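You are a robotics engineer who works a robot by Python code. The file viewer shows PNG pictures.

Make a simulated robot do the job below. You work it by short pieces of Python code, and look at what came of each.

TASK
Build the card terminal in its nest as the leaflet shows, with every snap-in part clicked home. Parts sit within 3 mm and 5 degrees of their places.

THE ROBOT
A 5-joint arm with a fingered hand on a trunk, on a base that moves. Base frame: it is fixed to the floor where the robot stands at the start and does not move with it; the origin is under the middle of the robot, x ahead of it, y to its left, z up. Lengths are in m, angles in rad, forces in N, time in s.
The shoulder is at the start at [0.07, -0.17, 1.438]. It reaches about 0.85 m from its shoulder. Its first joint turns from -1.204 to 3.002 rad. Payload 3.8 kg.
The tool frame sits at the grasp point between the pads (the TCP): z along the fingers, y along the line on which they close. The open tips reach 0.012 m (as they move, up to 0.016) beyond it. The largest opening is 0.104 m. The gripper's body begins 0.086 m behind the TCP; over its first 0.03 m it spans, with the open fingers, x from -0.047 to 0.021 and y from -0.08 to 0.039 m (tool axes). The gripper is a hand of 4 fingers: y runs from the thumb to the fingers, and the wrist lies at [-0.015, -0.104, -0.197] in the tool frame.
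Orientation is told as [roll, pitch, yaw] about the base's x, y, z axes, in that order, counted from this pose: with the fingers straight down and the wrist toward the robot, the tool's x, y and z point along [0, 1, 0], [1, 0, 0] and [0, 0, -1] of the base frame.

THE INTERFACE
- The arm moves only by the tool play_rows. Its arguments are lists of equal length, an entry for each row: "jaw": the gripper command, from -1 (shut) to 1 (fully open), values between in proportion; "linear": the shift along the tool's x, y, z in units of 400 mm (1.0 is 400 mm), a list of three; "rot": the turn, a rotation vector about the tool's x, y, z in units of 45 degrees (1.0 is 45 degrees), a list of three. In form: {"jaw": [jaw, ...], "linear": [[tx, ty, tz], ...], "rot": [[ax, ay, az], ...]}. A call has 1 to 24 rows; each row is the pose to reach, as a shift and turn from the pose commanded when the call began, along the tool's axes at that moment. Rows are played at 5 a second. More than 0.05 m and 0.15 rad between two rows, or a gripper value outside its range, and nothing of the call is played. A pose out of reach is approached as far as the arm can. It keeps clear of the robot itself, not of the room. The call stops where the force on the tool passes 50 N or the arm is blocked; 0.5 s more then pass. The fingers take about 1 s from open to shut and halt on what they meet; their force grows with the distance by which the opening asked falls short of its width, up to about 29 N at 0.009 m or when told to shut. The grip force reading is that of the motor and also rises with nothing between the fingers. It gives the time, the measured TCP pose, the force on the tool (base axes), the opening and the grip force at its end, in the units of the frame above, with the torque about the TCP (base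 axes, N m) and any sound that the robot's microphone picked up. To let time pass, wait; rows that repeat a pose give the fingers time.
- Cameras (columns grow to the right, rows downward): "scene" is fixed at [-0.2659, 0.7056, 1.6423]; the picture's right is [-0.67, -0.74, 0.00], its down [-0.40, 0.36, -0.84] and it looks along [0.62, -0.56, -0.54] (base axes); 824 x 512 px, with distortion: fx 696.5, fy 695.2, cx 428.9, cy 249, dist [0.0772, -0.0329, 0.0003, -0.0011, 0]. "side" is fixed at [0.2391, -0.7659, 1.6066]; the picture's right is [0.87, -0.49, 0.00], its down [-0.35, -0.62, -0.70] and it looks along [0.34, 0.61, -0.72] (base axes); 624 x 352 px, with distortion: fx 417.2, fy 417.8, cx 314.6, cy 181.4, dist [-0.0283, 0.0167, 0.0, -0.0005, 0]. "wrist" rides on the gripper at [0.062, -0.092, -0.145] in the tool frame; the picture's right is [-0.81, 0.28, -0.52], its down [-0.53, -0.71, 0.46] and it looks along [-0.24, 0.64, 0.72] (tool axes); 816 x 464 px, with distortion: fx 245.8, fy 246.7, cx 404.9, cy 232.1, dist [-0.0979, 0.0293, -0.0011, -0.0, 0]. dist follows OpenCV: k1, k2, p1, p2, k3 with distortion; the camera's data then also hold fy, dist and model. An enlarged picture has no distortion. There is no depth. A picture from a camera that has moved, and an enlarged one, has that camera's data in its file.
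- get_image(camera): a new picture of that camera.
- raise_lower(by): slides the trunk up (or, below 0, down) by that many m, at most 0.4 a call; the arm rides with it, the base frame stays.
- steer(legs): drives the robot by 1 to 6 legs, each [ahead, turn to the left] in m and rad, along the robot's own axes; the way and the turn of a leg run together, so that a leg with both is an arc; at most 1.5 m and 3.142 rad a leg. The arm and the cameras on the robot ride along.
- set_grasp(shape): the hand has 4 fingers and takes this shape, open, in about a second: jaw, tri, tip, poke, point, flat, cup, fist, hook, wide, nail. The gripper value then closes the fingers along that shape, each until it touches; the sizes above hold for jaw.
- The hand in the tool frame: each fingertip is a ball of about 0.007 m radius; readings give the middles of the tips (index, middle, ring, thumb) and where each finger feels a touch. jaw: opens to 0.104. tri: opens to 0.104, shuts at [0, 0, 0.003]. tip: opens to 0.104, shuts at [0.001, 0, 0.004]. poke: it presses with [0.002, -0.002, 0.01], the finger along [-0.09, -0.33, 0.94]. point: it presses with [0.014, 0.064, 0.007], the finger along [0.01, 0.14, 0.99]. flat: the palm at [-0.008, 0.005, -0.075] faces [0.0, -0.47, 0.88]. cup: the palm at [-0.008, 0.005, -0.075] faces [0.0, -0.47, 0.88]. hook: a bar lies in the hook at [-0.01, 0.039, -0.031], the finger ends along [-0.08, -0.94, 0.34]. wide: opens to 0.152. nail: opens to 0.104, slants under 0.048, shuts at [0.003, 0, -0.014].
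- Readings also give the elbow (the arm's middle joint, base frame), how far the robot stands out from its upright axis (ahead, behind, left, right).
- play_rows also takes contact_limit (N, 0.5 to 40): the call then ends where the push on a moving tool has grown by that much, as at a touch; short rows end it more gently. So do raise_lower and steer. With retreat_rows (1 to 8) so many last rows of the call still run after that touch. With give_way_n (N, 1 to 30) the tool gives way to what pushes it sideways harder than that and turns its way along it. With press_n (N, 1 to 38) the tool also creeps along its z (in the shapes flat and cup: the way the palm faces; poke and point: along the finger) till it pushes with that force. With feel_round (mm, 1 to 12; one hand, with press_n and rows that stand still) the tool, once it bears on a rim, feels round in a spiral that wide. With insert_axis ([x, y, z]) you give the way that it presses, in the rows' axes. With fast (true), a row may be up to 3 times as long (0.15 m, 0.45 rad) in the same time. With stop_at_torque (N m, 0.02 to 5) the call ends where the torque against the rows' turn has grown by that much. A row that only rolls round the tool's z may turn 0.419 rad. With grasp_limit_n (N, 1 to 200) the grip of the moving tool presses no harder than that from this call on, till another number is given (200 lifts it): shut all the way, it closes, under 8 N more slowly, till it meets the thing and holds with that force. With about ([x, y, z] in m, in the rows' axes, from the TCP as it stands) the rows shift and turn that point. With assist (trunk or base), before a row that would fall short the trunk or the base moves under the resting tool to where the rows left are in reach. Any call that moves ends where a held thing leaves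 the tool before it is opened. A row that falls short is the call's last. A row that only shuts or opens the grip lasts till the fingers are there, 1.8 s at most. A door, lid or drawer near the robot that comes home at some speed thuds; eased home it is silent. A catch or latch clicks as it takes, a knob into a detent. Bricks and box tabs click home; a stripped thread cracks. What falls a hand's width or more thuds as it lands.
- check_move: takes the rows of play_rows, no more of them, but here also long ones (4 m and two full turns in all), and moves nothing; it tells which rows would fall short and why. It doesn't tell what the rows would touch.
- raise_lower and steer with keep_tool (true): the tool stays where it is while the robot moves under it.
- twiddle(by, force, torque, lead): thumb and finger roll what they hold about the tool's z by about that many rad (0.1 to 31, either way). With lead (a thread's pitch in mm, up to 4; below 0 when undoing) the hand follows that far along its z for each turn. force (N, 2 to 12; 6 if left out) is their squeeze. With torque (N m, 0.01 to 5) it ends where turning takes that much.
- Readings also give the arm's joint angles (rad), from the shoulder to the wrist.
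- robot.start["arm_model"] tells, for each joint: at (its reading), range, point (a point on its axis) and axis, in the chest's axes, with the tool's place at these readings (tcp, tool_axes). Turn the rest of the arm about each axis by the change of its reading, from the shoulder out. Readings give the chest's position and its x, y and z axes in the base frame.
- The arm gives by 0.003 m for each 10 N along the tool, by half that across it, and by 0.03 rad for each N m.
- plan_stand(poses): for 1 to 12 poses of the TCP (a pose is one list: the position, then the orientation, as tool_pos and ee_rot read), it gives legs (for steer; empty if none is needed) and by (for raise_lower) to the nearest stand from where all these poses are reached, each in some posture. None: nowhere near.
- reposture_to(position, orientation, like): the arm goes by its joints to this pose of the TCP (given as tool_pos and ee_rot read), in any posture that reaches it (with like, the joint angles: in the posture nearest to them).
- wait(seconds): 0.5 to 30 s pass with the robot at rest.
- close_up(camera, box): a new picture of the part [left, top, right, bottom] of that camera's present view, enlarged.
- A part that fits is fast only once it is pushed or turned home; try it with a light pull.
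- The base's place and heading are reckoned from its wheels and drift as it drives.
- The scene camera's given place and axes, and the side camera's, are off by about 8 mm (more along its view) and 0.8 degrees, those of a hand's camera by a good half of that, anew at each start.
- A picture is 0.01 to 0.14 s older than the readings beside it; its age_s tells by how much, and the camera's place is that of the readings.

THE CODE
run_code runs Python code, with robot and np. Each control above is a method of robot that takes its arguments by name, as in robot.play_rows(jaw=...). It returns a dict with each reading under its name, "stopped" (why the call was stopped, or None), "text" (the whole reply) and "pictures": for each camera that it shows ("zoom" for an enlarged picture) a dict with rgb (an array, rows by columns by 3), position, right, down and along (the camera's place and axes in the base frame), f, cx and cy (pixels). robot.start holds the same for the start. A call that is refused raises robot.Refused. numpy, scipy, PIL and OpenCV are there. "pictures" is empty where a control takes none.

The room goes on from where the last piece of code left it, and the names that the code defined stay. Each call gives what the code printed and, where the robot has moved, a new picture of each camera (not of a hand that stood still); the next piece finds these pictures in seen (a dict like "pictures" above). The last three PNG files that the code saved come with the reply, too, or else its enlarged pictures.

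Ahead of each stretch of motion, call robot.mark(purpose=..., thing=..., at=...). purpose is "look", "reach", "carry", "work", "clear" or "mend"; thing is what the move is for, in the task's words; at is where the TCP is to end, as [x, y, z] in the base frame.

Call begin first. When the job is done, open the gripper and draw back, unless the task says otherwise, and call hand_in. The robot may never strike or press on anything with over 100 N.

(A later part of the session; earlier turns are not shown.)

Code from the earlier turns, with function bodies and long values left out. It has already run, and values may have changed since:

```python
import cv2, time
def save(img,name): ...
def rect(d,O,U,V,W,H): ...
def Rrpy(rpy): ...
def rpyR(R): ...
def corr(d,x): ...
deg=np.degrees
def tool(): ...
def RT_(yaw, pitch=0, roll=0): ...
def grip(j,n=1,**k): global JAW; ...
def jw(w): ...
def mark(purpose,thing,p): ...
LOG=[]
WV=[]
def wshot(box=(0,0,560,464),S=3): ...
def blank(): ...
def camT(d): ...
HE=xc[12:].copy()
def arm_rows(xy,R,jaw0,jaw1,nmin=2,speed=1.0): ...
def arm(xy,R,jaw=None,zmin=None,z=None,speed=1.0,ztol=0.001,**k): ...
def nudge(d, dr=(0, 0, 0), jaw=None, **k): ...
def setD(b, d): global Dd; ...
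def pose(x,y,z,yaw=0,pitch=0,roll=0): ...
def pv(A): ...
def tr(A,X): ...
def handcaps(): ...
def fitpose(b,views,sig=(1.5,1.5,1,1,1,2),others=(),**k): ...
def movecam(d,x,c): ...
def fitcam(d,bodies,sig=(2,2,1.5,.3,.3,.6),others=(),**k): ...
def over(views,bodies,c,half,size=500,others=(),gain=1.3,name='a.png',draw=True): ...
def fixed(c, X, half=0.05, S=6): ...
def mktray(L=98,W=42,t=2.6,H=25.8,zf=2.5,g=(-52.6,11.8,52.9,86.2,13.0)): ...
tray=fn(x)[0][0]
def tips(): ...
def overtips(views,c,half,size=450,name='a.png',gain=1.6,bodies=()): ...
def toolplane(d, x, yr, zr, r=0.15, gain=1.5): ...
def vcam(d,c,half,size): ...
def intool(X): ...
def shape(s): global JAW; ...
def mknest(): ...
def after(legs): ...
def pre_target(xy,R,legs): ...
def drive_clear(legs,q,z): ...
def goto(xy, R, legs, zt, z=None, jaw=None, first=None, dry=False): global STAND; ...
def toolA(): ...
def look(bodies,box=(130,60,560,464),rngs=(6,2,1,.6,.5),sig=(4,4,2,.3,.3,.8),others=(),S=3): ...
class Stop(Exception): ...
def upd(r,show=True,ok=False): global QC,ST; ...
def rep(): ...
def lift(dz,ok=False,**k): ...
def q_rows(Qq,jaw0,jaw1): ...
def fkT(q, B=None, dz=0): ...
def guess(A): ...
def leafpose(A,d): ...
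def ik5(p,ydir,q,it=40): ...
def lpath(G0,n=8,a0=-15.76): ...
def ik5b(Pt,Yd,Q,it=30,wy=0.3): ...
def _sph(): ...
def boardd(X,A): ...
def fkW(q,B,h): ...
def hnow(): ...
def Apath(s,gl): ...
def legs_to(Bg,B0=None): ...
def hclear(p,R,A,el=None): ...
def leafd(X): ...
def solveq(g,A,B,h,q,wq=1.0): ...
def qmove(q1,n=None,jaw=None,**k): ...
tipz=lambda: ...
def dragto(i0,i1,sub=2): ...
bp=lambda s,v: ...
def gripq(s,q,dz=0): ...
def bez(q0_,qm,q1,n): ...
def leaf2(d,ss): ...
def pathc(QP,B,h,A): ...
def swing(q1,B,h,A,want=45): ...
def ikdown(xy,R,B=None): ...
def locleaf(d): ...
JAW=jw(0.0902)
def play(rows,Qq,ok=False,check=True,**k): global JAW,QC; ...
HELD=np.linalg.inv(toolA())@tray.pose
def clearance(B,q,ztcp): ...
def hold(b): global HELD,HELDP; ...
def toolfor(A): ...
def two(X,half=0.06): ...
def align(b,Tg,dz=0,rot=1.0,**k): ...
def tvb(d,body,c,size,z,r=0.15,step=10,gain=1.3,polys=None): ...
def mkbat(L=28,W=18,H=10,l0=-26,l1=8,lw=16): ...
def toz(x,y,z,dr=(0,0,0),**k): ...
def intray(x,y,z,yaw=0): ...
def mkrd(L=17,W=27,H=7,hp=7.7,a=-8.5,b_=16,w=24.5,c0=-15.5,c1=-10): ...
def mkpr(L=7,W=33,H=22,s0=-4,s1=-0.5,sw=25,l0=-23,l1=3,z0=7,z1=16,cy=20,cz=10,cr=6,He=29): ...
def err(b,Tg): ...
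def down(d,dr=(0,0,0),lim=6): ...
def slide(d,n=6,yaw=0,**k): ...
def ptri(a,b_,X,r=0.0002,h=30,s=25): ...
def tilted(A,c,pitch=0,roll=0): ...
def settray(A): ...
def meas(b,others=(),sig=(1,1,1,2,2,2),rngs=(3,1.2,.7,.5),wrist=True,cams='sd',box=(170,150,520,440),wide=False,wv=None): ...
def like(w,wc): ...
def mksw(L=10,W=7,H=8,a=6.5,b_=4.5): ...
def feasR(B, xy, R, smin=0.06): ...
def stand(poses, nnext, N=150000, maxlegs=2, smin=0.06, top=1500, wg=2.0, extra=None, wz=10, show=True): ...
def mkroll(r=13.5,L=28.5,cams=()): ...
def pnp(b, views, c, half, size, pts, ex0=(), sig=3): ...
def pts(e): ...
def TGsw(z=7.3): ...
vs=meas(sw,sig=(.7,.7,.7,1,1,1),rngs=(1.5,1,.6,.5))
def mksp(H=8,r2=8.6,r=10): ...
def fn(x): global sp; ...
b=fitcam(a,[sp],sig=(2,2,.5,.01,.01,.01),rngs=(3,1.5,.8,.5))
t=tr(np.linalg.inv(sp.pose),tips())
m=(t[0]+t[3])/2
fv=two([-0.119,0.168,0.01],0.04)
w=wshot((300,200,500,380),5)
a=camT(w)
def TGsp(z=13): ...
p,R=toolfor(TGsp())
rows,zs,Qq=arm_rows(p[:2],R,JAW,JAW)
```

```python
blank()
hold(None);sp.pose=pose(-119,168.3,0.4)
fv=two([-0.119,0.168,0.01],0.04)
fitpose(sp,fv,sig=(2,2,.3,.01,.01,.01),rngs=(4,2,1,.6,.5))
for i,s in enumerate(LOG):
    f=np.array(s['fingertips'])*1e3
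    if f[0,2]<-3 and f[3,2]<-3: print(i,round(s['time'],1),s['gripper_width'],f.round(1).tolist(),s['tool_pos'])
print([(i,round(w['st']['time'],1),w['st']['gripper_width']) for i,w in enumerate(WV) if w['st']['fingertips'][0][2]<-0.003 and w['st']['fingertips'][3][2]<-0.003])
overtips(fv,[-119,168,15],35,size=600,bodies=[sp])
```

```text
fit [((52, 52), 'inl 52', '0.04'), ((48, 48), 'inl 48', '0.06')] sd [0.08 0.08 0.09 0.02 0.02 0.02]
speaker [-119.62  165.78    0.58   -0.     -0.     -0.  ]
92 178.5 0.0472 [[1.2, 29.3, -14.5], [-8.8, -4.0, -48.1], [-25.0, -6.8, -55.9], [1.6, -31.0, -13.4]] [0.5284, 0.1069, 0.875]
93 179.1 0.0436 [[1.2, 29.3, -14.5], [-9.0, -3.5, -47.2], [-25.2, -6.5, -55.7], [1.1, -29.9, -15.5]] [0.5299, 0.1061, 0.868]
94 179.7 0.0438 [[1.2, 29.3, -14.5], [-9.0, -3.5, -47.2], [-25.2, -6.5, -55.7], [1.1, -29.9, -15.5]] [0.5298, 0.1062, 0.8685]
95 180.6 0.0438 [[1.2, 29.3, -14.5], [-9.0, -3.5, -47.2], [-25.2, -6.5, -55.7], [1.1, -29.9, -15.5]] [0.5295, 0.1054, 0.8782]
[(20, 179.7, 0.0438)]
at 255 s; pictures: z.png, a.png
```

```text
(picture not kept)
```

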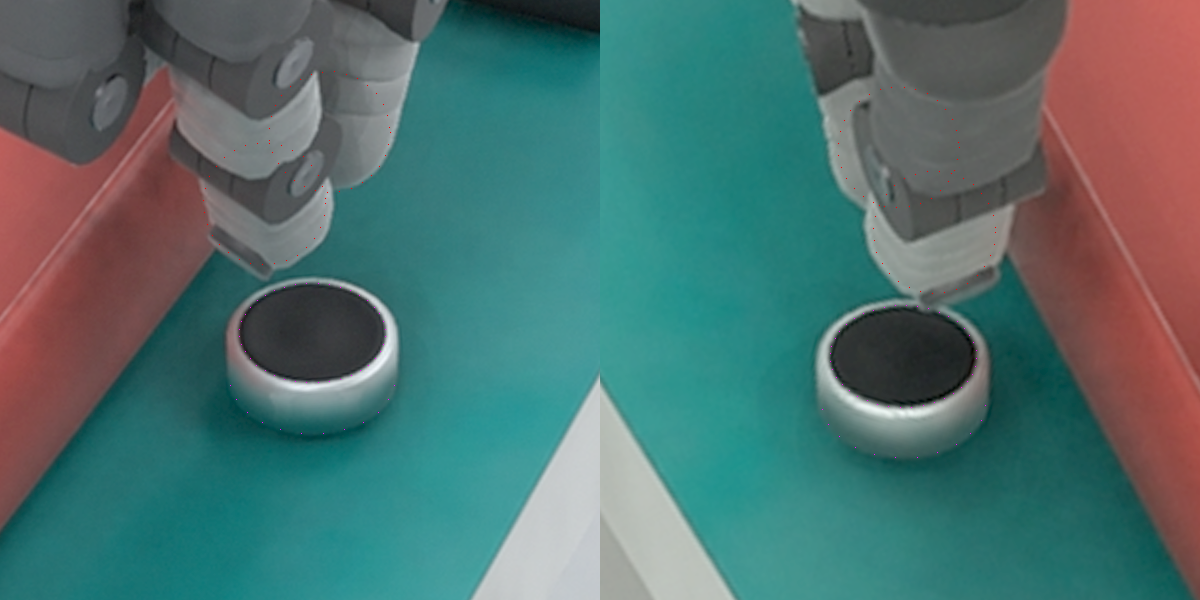

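```python
blank()
w=WV[20];st=w['st'];pB=np.array(st['tool_pos']);RB=Rrpy(st['ee_rot']);d=corr(w,HE)
def tp(d,p,R,x,yr,zr,r=0.15,gain=1.6):
    im=rect(d,p+R@np.array([x,yr[1],zr[0]])/1e3,-R[:,1]*r/1e3,R[:,2]*r/1e3,int((yr[1]-yr[0])/r),int((zr[1]-zr[0])/r));im=(255*(im/255.)**(1/gain)).astype(np.uint8)
    for z in np.arange(np.ceil(zr[0]/10)*10,zr[1],10):
        cv2.putText(im,'%d'%z,(2,int((z-zr[0])/r)+4),0,0.4,(255,255,0),1)
        for y in np.arange(np.ceil(yr[0]/10)*10,yr[1]+1,10): cv2.drawMarker(im,(int(round((yr[1]-y)/r)),int(round((z-zr[0])/r))),(255,255,0),cv2.MARKER_CROSS,5,1)
    for y in np.arange(np.ceil(yr[0]/10)*10,yr[1]+1,10): cv2.putText(im,'%d'%y,(int((yr[1]-y)/r)-8,12),0,0.4,(255,255,0),1)
    return im
save(tp(d,pB,RB,1,(-80,80),(-70,20)),'a.png');save(w['rgb'],'b.png')
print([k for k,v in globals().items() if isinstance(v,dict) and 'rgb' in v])
```

```text
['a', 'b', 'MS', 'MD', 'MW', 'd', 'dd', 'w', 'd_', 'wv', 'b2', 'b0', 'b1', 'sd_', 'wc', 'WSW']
at 255 s; pictures: z.png, a.png, b.png
```

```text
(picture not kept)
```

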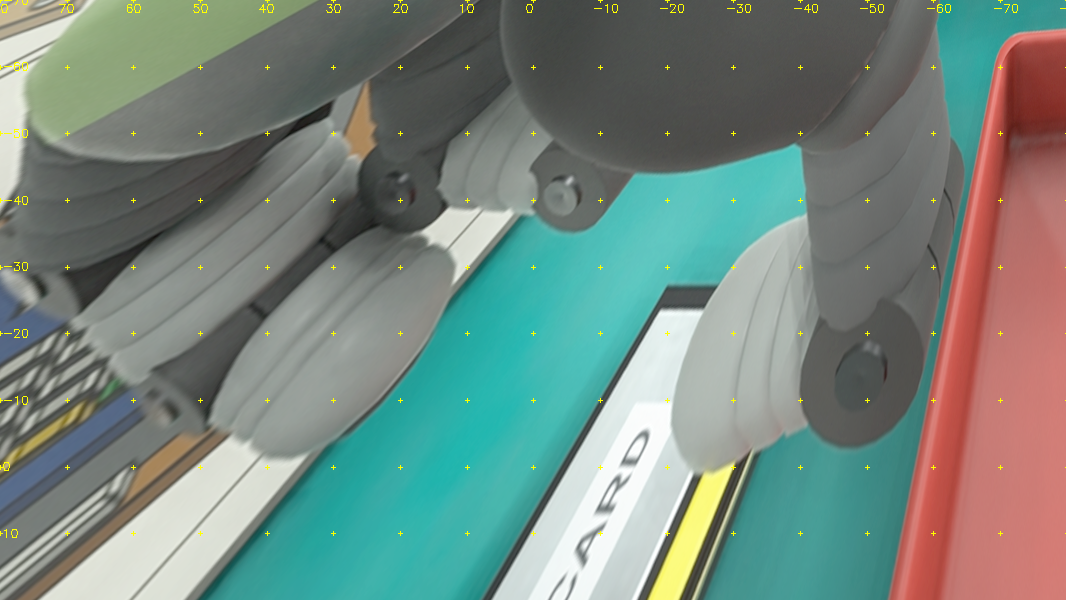

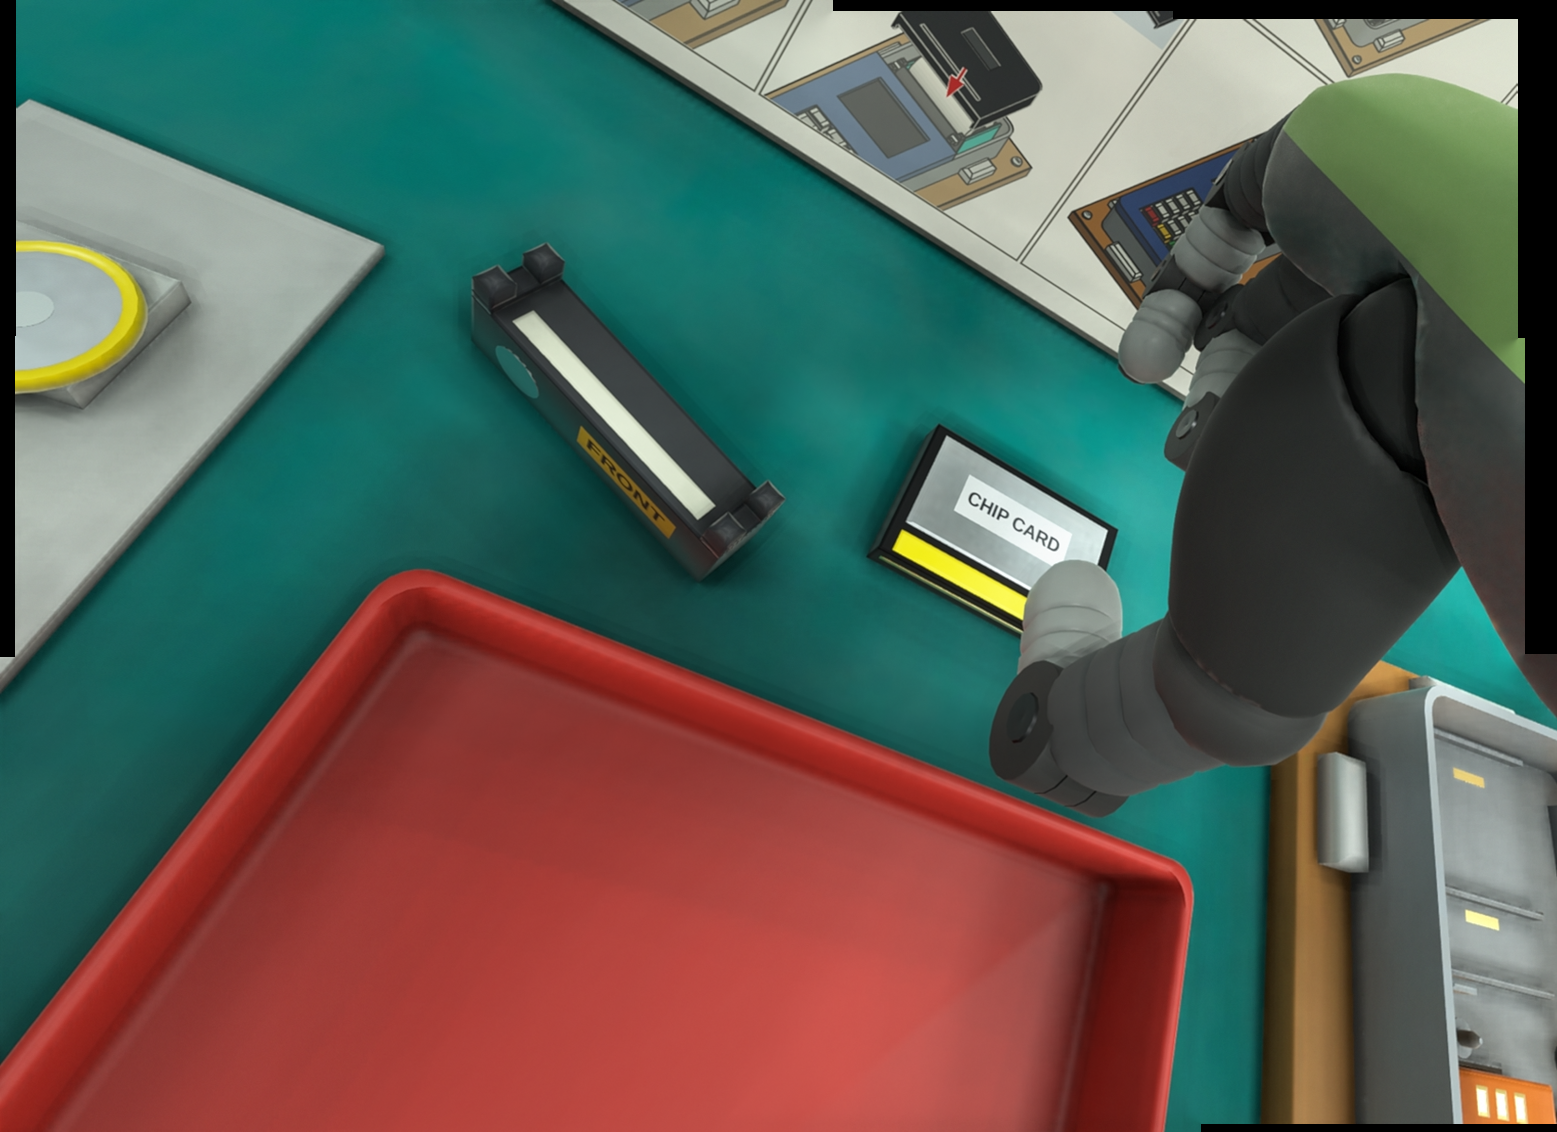

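```python
blank()
mark('mend','speaker',np.array([-0.136,0.166,0.012]))
p=tool()[0]*1e3
nudge([-119.6-p[0],166.3-p[1],22-p[2]],(0,0,8),jaw=jw(0.031))
w=wshot((300,200,500,380),5);a=camT(w);a['caps']=handcaps();b=fitcam(a,[sp],sig=(2,2,.5,.01,.01,.01),rngs=(3,1.5,.8,.5));setD(b,w)
t=tr(np.linalg.inv(sp.pose),tips());m=(t[0]+t[3])/2;print(t.round(1),m)
fv=two([-0.119,0.168,0.02],0.05);overtips([b]+fv,[-119,168,15],40,size=520,bodies=[sp])
```

```text
t=257.0 tcp [-120.8  167.5   22.2] rpy [-0.17 -0.06 88.03] F [0.2, -0.1, 0.2] w 0.0265 gf 0.0  
fit [((39, 39), 'inl 39', '0.02')] sd [0.29 0.42 0.74 0.02 0.02 0.02]
cam moved [-0.39  0.55 -0.27 -0.    0.   -0.  ]
tcp moved by [-0.39  0.55 -0.27] turn [0. 0. 0.]
[[ -1.   24.9  17.3]
 [  6.9  -1.8  68.4]
 [ 23.1  -5.8  77.5]
 [ -1.4 -21.9  18.8]] [-1.2359  1.4939 18.0461]
at 257 s; pictures: scene, wrist, side, z.png, a.png
```

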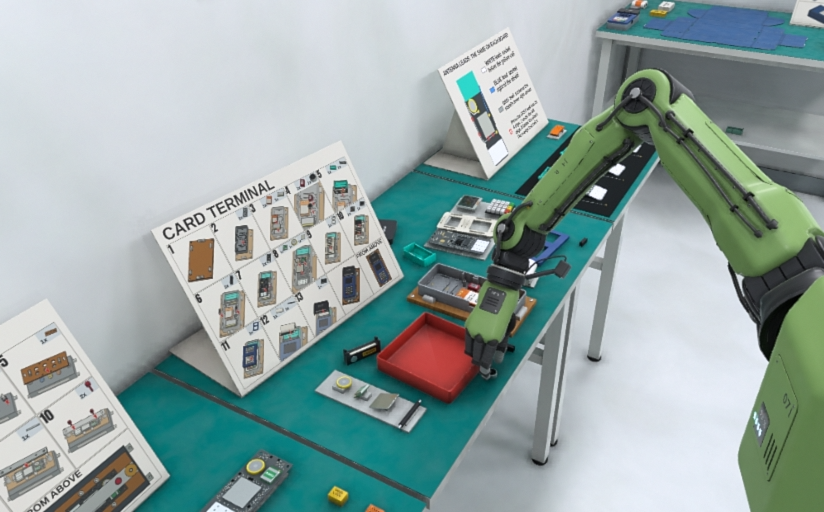

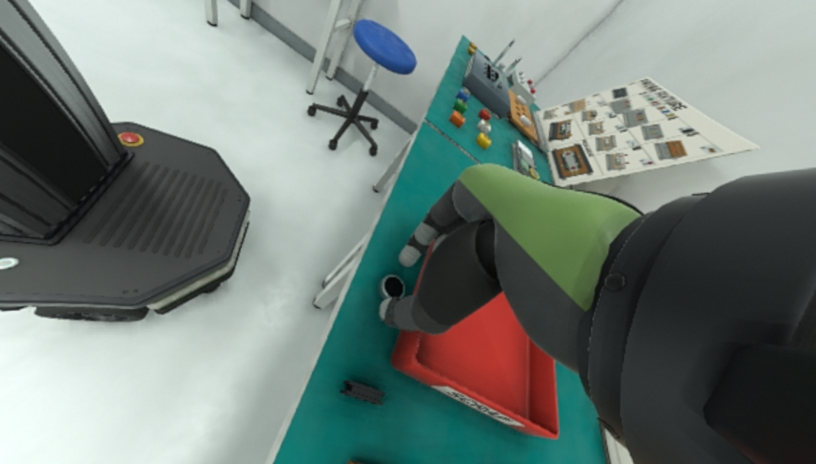

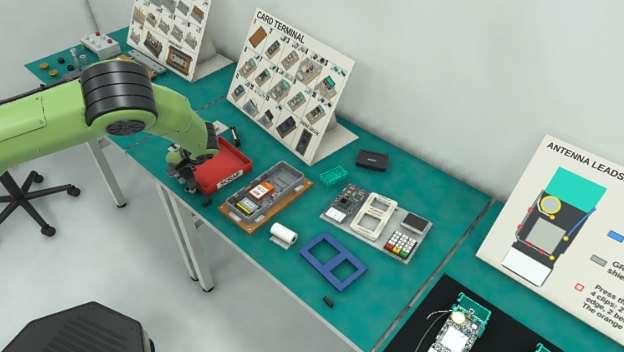

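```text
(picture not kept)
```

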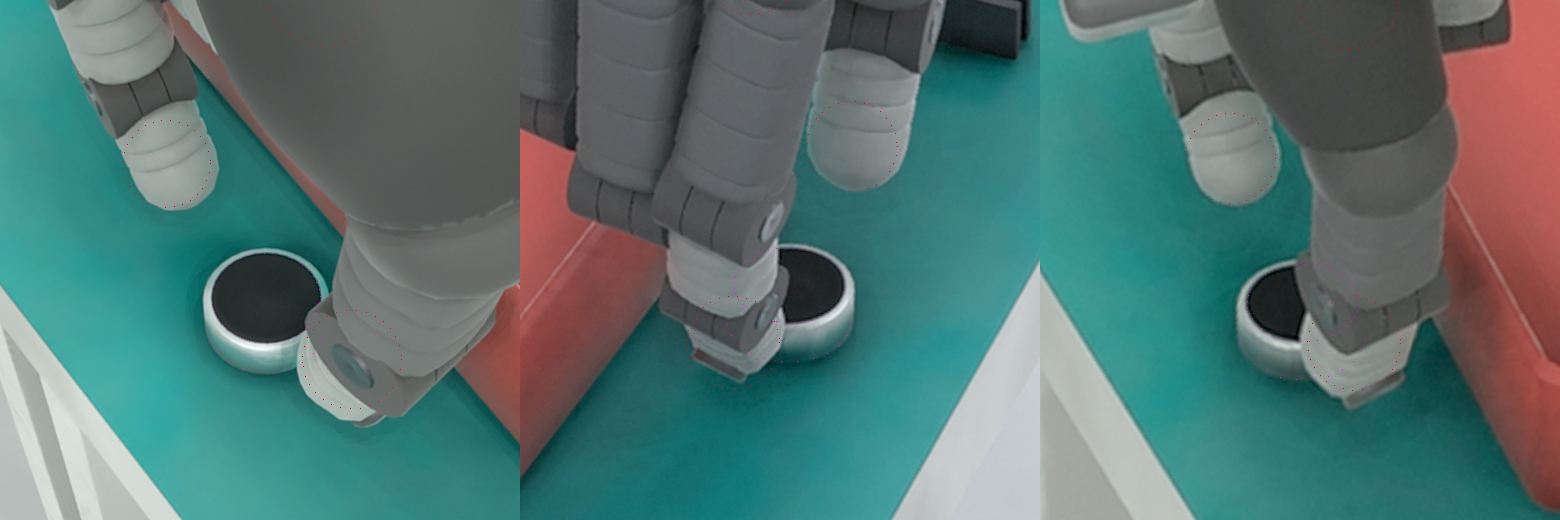

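```python
blank()
down([1.0,-1.0,-15],lim=2.0)
if tool()[0][2]>0.0145: raise Exception('early contact')
grip(-1,1,grasp_limit_n=2.5)
slide([-16,0,0.2],n=5)
sp.pose=pose(-135.6,165.8,0.5)
fv=two([-0.135,0.166,0.01],0.04);w=wshot((300,200,500,380),5);a=camT(w);a['caps']=handcaps()
fitpose(sp,fv+[a],sig=(2,2,.3,.01,.01,.01),rngs=(3.5,2,1,.6,.5))
overtips([a]+fv,[-135,166,10],40,size=520,bodies=[sp])
```

```text
t=259.1 tcp [-120.8  167.2   11.6] rpy [-0.11  0.06 88.03] F [-0.4, 0.5, 0.7] w 0.0292 gf 0.0 the force on the tool changed by as much as was asked; the commanded pose is now the measured one 
t=259.8 tcp [-120.1  166.5   12.4] rpy [-0.17  0.06 88.03] F [0.7, -1.7, 4.0] w 0.0101 gf 2.1  {'mean force': [0.22, -0.66, 2.11]}
t=261.3 tcp [-136.   167.7   11.8] rpy [ 6.07 -0.06 88.21] F [-0.4, 0.1, 0.1] w 0.0148 gf 2.2  
fit [((19, 13), 'inl 6', '0.26'), ((17, 17), 'inl 6', '0.35'), ((23, 23), 'inl 23', '0.02')] sd [0.16 0.3  0.43 0.02 0.02 0.02]
speaker [-135.94  166.54    0.57   -0.      0.      0.  ]
at 261 s; pictures: scene, wrist, side, z.png, a.png
```

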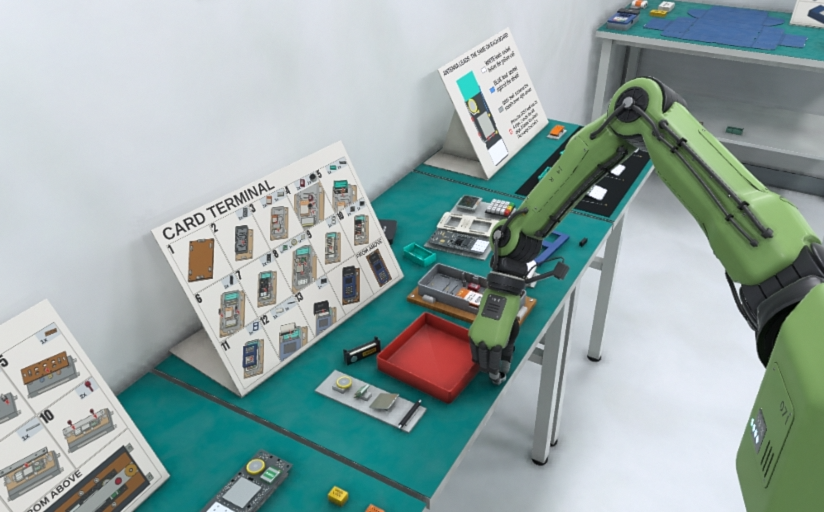

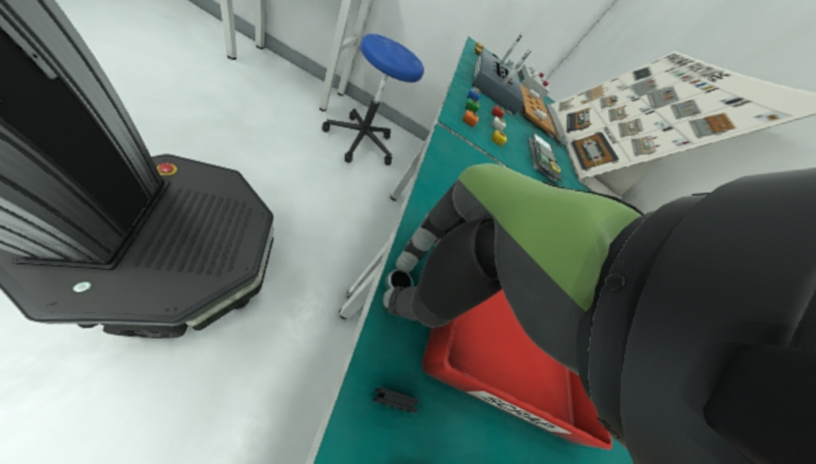

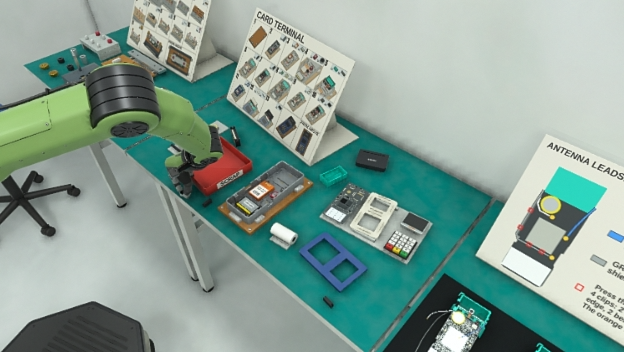

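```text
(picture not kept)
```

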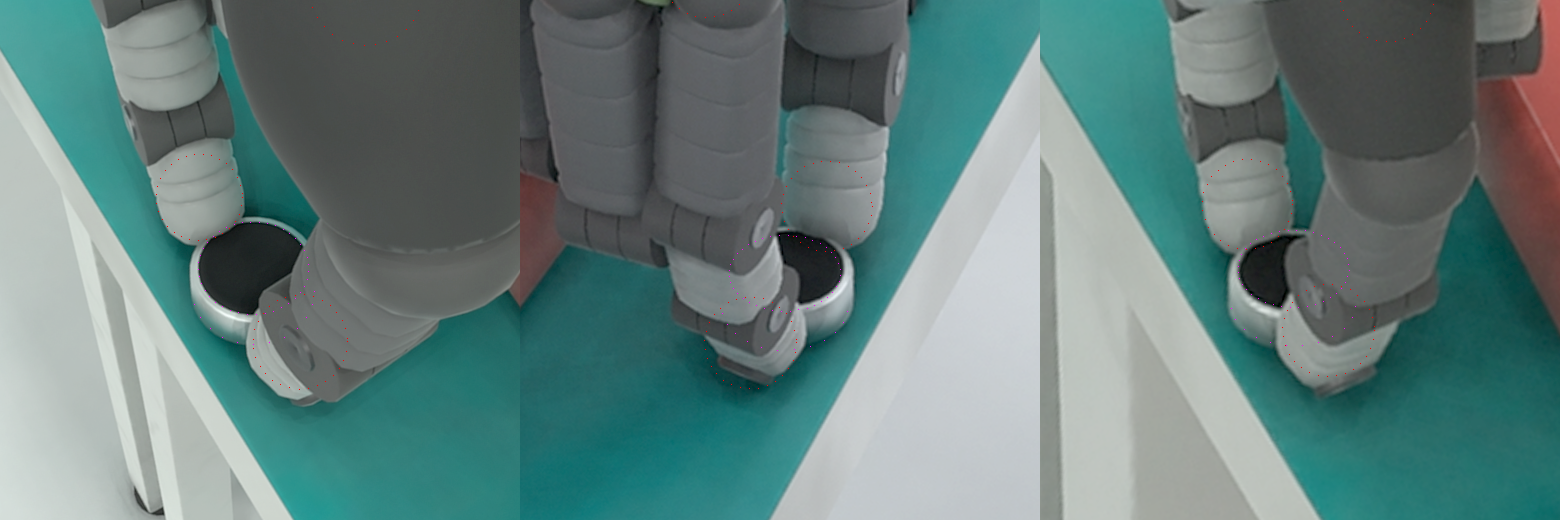

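```python
blank()
grip(jw(0.03),1)
lift(0.018)
shape('nail')
mark('reach','speaker',np.array([-0.136,0.1665,-0.006]))
p,R=tool();w_=deg(cv2.Rodrigues(RT_(88)@R.T)[0].ravel())
nudge([-134.3-p[0]*1e3,166.8-p[1]*1e3,0],w_,jaw=jw(0.032))
fv=two([-0.135,0.166,0.02],0.07);w=wshot((250,130,560,420),4);a=camT(w);a['caps']=handcaps()
fitpose(sp,fv,sig=(1,1,.3,.01,.01,.01),rngs=(2,1,.6,.5))
print(ST['fingertips']);print(tr(np.linalg.inv(sp.pose),tips()).round(1))
overtips([a]+fv,[-135,166,30],65,size=520,bodies=[sp])
```

```text
t=262.7 tcp [-136.   167.6   11.8] rpy [ 6.07 -0.11 88.21] F [0.5, 0.1, -0.2] w 0.0278 gf 0.0  {'mean force': [0.05, 0.18, 0.07]}
t=263.7 tcp [-137.1  166.2   29.3] rpy [ 6.25 -0.17 88.21] F [-0.7, -0.1, 0.3] w 0.0278 gf 0.0  
t=264.6 tcp [-137.   166.5   29.7] rpy [ 6.13 -0.06 88.26] F [0.1, -0.2, -0.2] w 0.0981 gf 0.2  
[[-0.0001, 0.0564, 0.0029], [-0.009, -0.0044, -0.0469], [-0.0251, -0.0066, -0.0547], [0.0006, -0.0589, 0.002]]
t=266.7 tcp [-132.9  167.2   29. ] rpy [ 0.29  0.06 88.03] F [-0.4, 0.0, 0.1] w 0.0535 gf 0.0  
fit [((46, 46), 'inl 46', '0.03'), ((39, 39), 'inl 37', '0.06')] sd [0.09 0.09 0.09 0.02 0.02 0.02]
speaker [-136.49  165.57    0.53   -0.      0.     -0.  ]
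[[0.001, 0.0315, -0.0098], [-0.009, -0.0044, -0.0469], [-0.0251, -0.0066, -0.0547], [0.0016, -0.0362, -0.007]]
[[  3.7  33.2  38.2]
 [ 12.6  -3.   75.3]
 [ 28.7  -5.7  83. ]
 [  0.8 -34.5  35.5]]
at 267 s; pictures: scene, wrist, side, z.png, a.png
```

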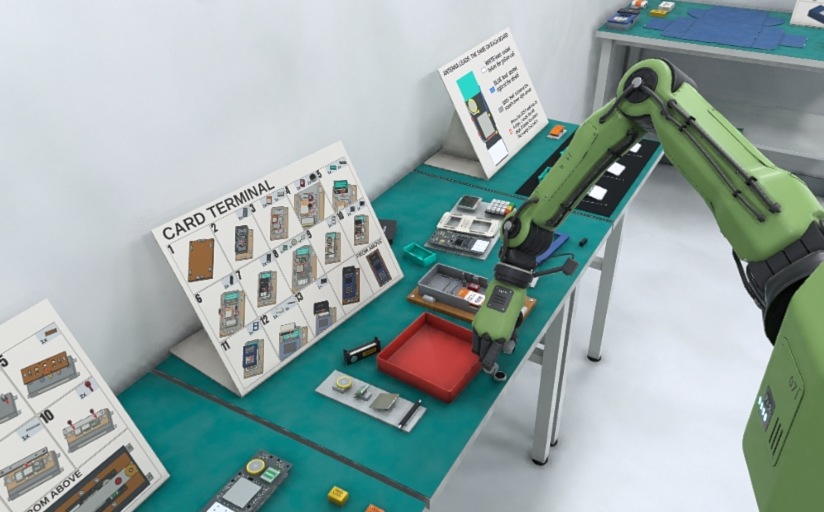

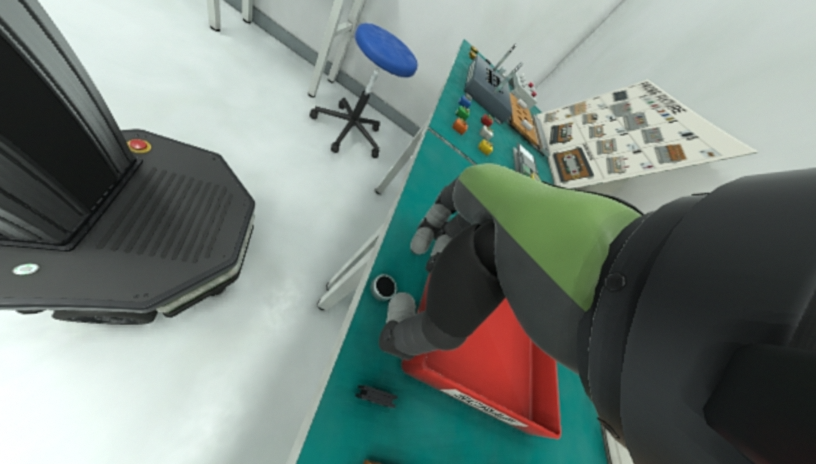

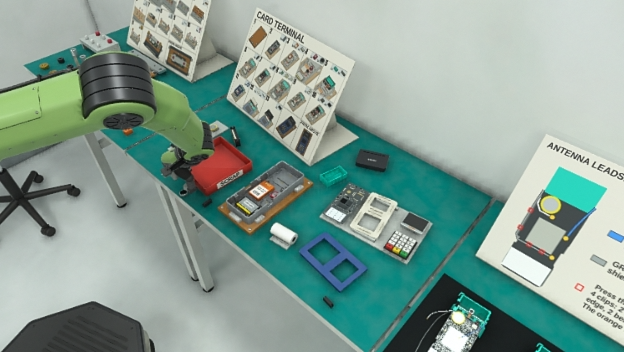

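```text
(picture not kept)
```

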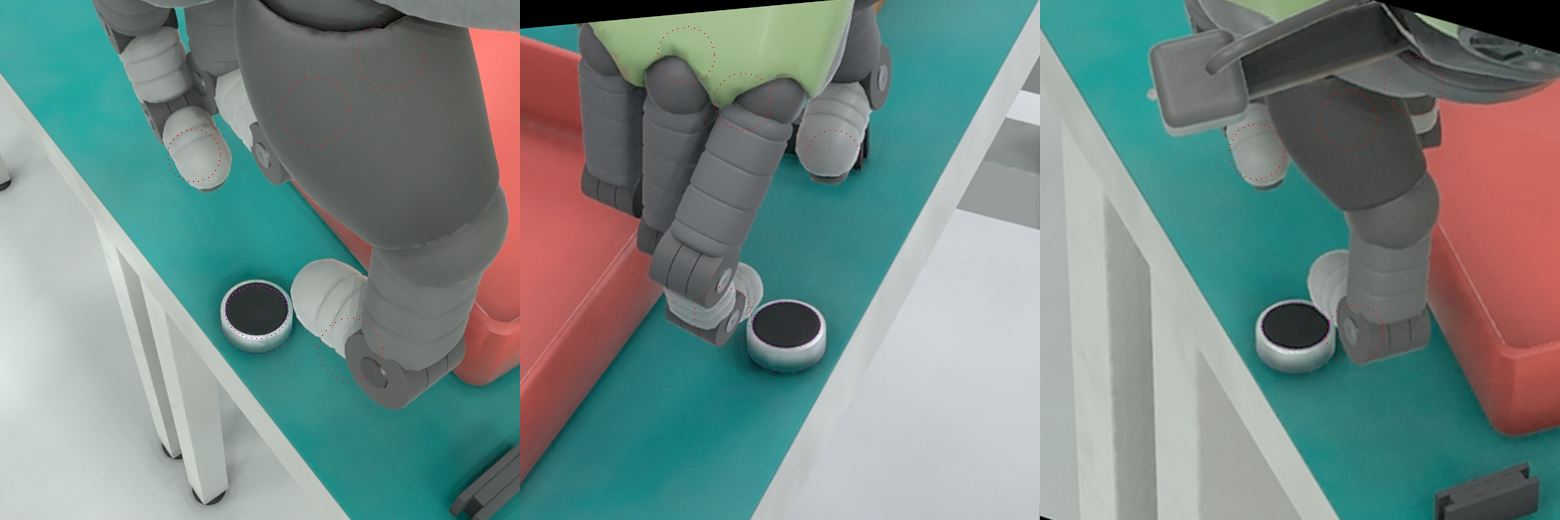

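```python
blank()
r=down([-1.7,-1.3,-27],lim=2.0)
fv=two([-0.135,0.166,0.02],0.07);w=wshot((250,130,560,420),4);a=camT(w);a['caps']=handcaps()
b=fitcam(a,[sp],sig=(2,2,.5,.01,.01,.01),rngs=(3,1.5,.8,.5));setD(b,w)
print(ST['fingertips']);print(tr(np.linalg.inv(sp.pose),tips()).round(1))
overtips([b]+fv,[-130,166,20],55,size=520,bodies=[sp])
```

```text
t=270.1 tcp [-135.3  164.5    1.7] rpy [ 0.29  0.06 88.03] F [-0.7, -0.6, -1.0] w 0.0316 gf 0.0  
fit [((48, 48), 'inl 48', '0.05')] sd [0.3  0.42 0.67 0.02 0.02 0.02]
cam moved [ 0.06 -1.48 -0.61 -0.    0.    0.  ]
tcp moved by [ 0.06 -1.48 -0.61] turn [0. 0. 0.]
[[0.0018, 0.0231, -0.0132], [-0.0096, -0.0043, -0.048], [-0.0247, -0.007, -0.055], [0.0015, -0.024, -0.0156]]
[[  0.3  20.6  13.7]
 [ 10.9  -7.1  48.5]
 [ 26.  -10.4  55.4]
 [ -1.  -26.5  16.2]]
at 270 s; pictures: scene, wrist, side, z.png, a.png
```

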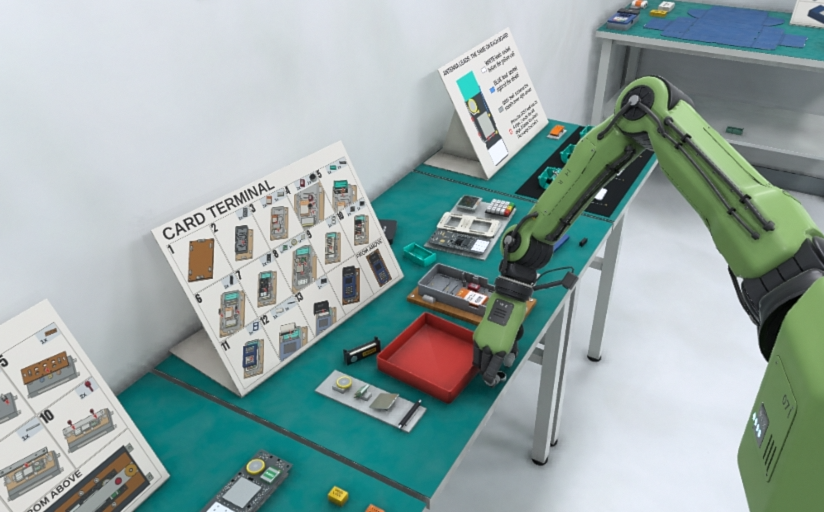

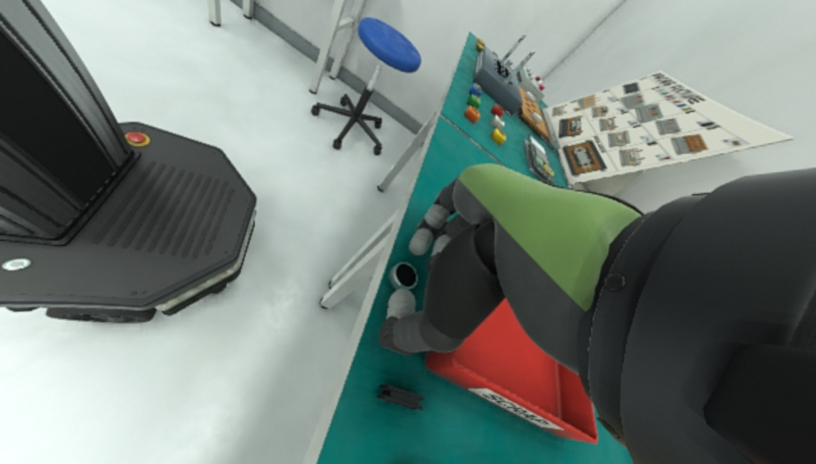

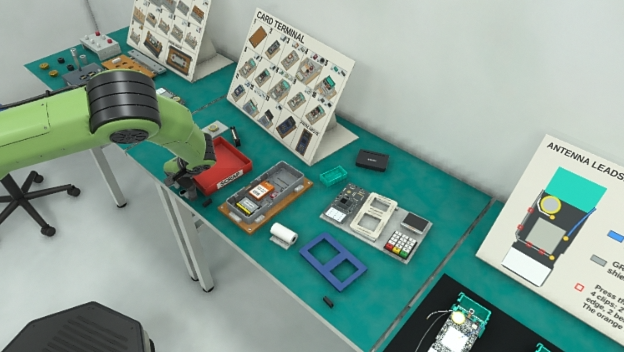

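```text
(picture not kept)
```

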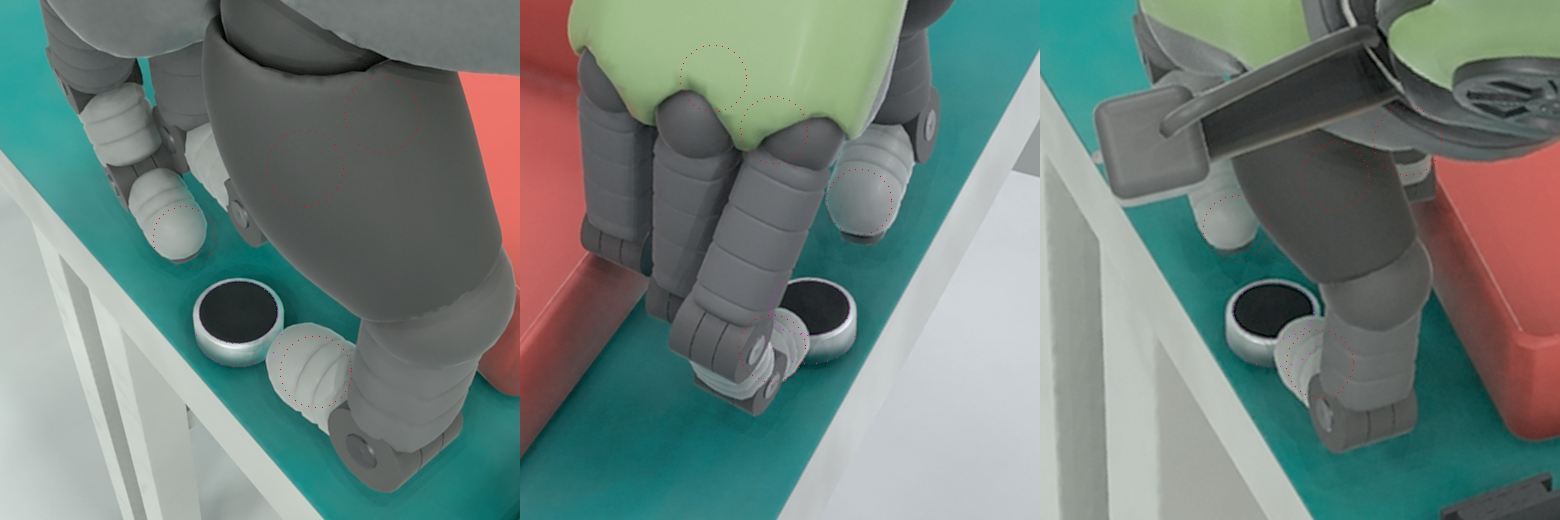

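```python
blank()
r=down([-0.2,2.2,-12],lim=3.0)
print(tr(np.linalg.inv(sp.pose),tips()).round(1))
fv=two([-0.135,0.166,0.02],0.07);w=wshot((250,130,560,420),4);a=camT(w);a['caps']=handcaps()
overtips([a]+fv,[-130,166,15],50,size=520,bodies=[sp])
```

```text
t=272.4 tcp [-136.2  166.    -9.3] rpy [ 0.23 -0.06 88.09] F [-0.8, 0.6, 1.5] w 0.0316 gf 0.0 the force on the tool changed by as much as was asked; the commanded pose is now the measured one 
[[ -0.7  23.6   3.4]
 [  9.9  -4.2  38.1]
 [ 25.   -7.4  45. ]
 [ -1.9 -23.5   5.7]]
at 272 s; pictures: scene, wrist, side, z.png, a.png
```

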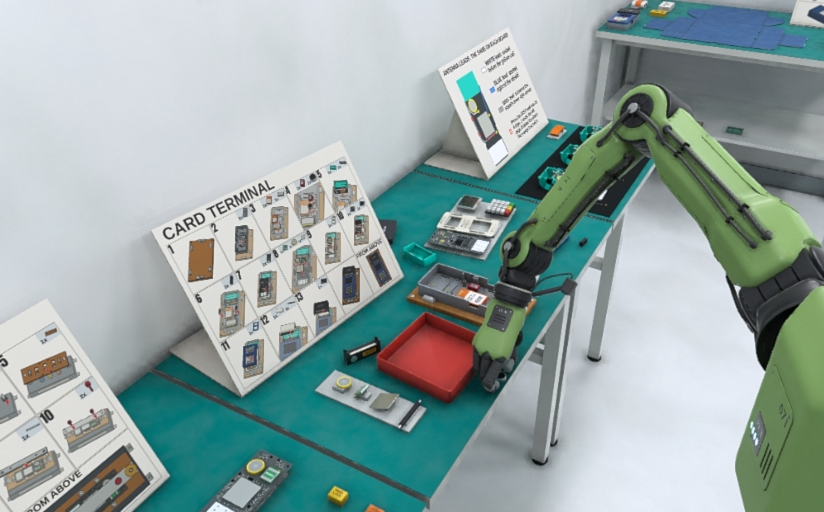

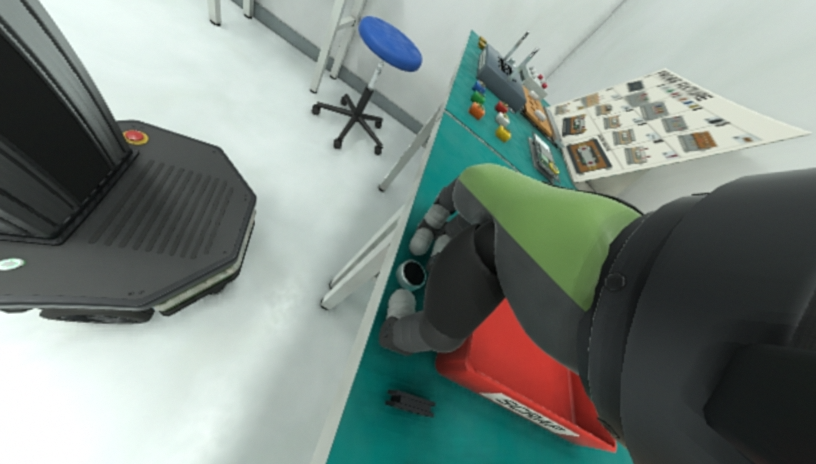

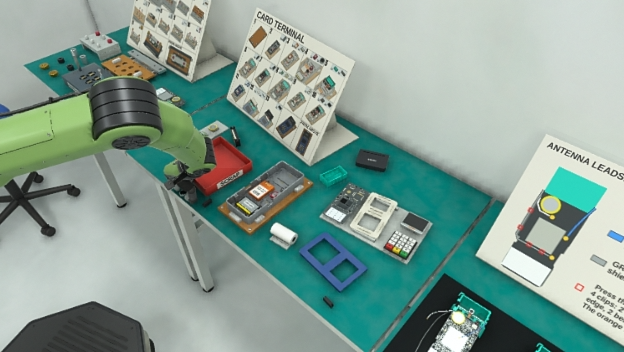

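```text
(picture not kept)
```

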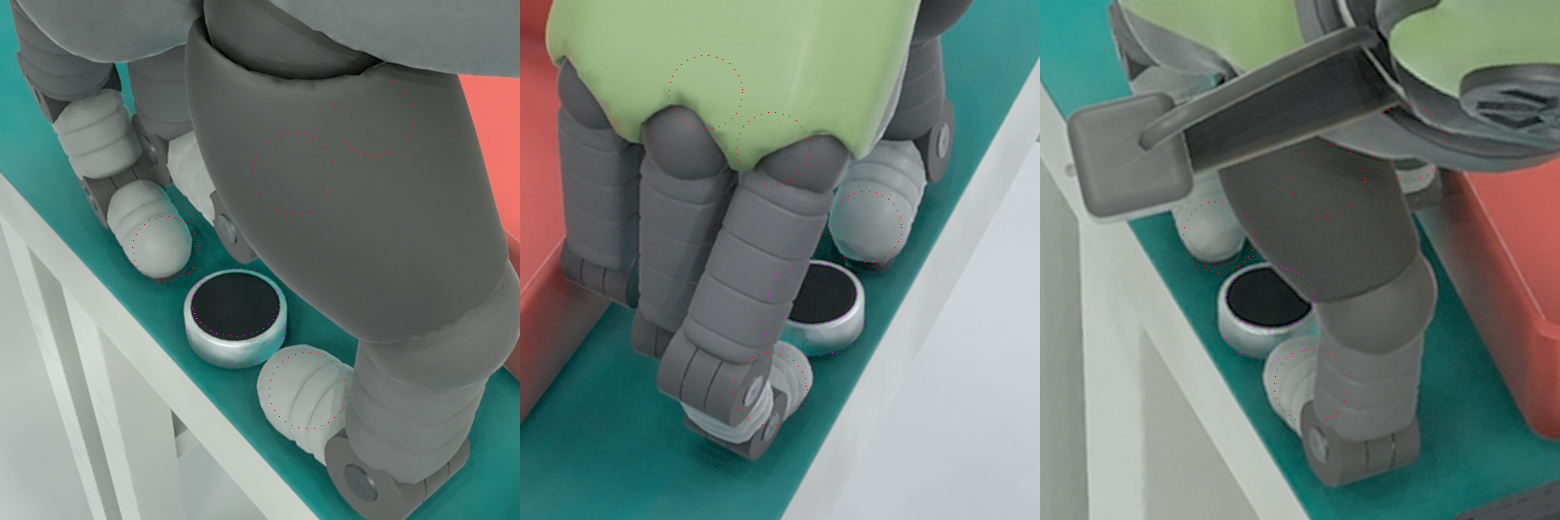

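```python
blank()
grip(-1,1,grasp_limit_n=5)
print(ST['fingertips'])
mark('carry','speaker',np.array([-0.027,-0.022,0.016]))
lift(0.015)
sp.pose=pose(*(sp.pose[:3,3]+[0,0,14]),88)
fv=two([-0.135,0.166,0.02],0.05);w=wshot((330,200,500,380),5);a=camT(w);a['caps']=[]
fitpose(sp,[a],sig=(1.5,1.5,1,4,4,.01),rngs=(3,2,1,.6,.5));hold(sp);print(pv(HELD))
overtips([a]+fv,sp.pose[:3,3]+[0,0,5],30,size=520,bodies=[sp])
```

```text
t=273.9 tcp [-136.   165.8   -9.5] rpy [ 0.23 -0.11 87.92] F [-0.6, 0.3, 0.8] w 0.0155 gf 2.6  {'mean force': [-0.25, 0.13, 1.35]}
[[0.0023, 0.0139, -0.0144], [-0.0085, -0.0039, -0.0523], [-0.0245, -0.0068, -0.0599], [0.0027, -0.0157, -0.0148]]
t=274.8 tcp [-135.8  166.8    5.5] rpy [ 0.23  0.   87.92] F [0.2, -0.1, 0.9] w 0.015 gf 2.8  
fit [((52, 44), 'inl 42', '0.04')] sd [0.56 0.76 1.02 1.7  1.37 0.02]
speaker [-136.19  163.1    14.87   88.01    1.39    0.58]
[   0.31   -3.73   -9.41   89.92   -1.39 -179.64]
at 275 s; pictures: scene, wrist, side, z.png, a.png
```

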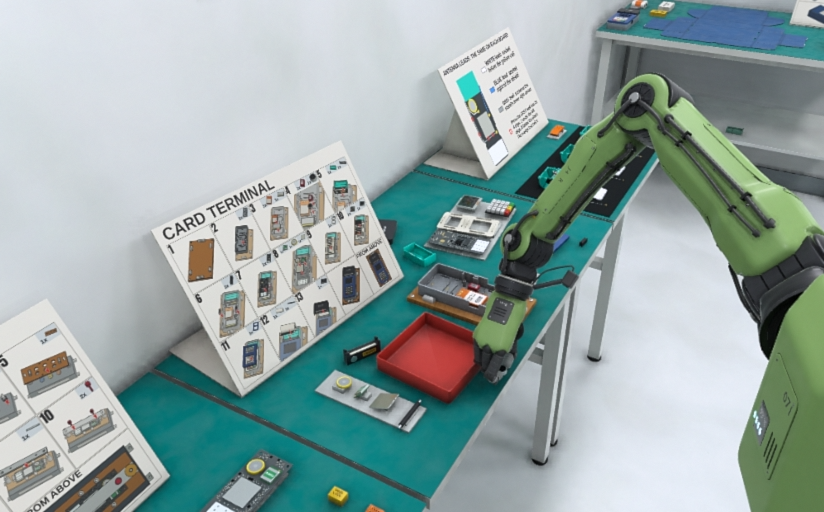

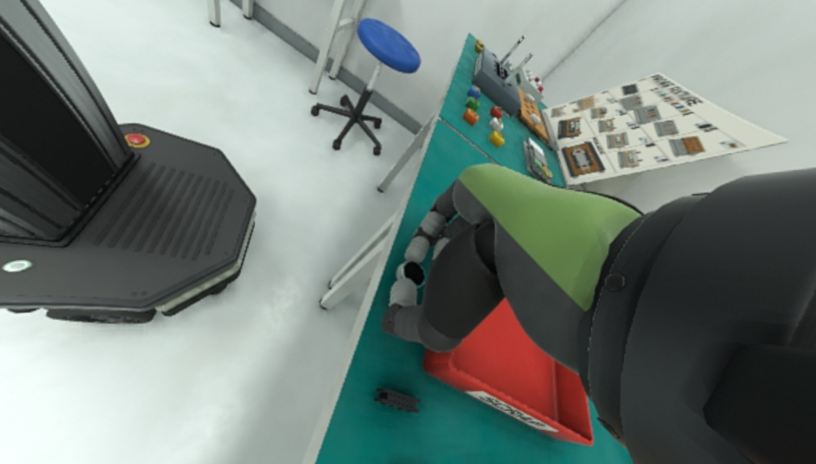

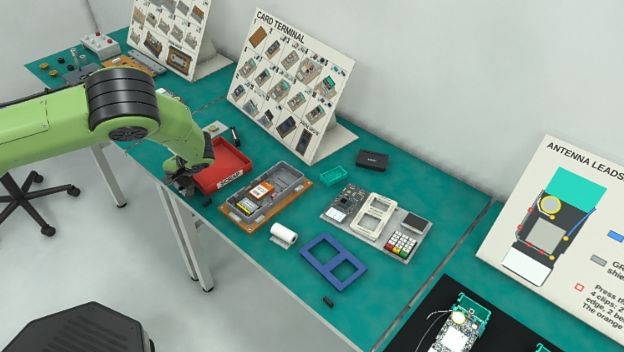

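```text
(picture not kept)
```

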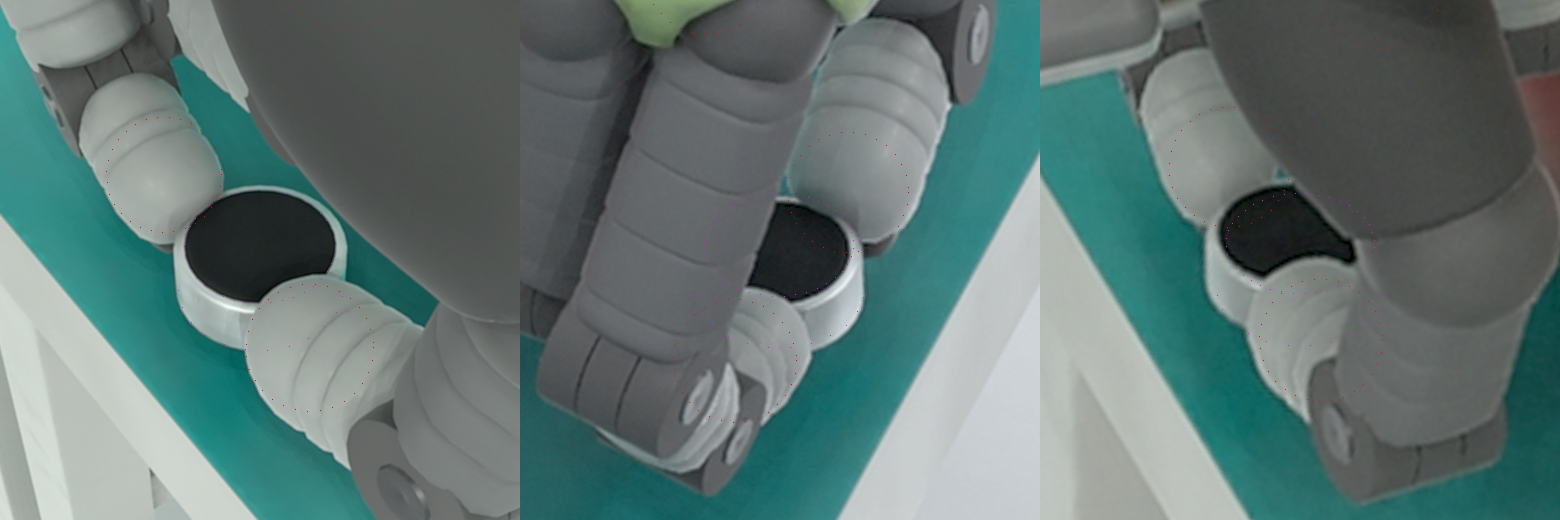

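```python
blank()
def inhand(b,sig=(1.5,1.5,1,4,4,2),rngs=(3,2,1,.6,.5),box=(330,200,500,380),S=5,caps=False):
    w=wshot(box,S);a=camT(w);a['caps']=handcaps() if caps else [];b.pose=toolA()@HELD
    fitpose(b,[a],sig=sig,rngs=rngs);hold(b);print('held',pv(HELD));return a
a0=a
lift(0.012)
a=inhand(sp,sig=(1.5,1.5,.3,2,2,.01))
i0,i1=WV[-2]['rgb'],WV[-1]['rgb'];save(np.hstack([i0[150:650,150:650],i1[150:650,150:650]]),'a.png')
```

```text
t=275.7 tcp [-137.1  166.2   18.2] rpy [ 0.23  0.   87.92] F [0.1, 0.1, 0.0] w 0.015 gf 2.9  
fit [((52, 45), 'inl 44', '0.01')] sd [0.29 0.38 0.47 1.39 1.18 0.02]
speaker [-138.67  162.48   27.53   88.02    2.16    0.99]
held [   1.5    -3.8    -9.36   89.91   -2.16 -179.24]
at 276 s; pictures: scene, wrist, side, z.png, a.png
```

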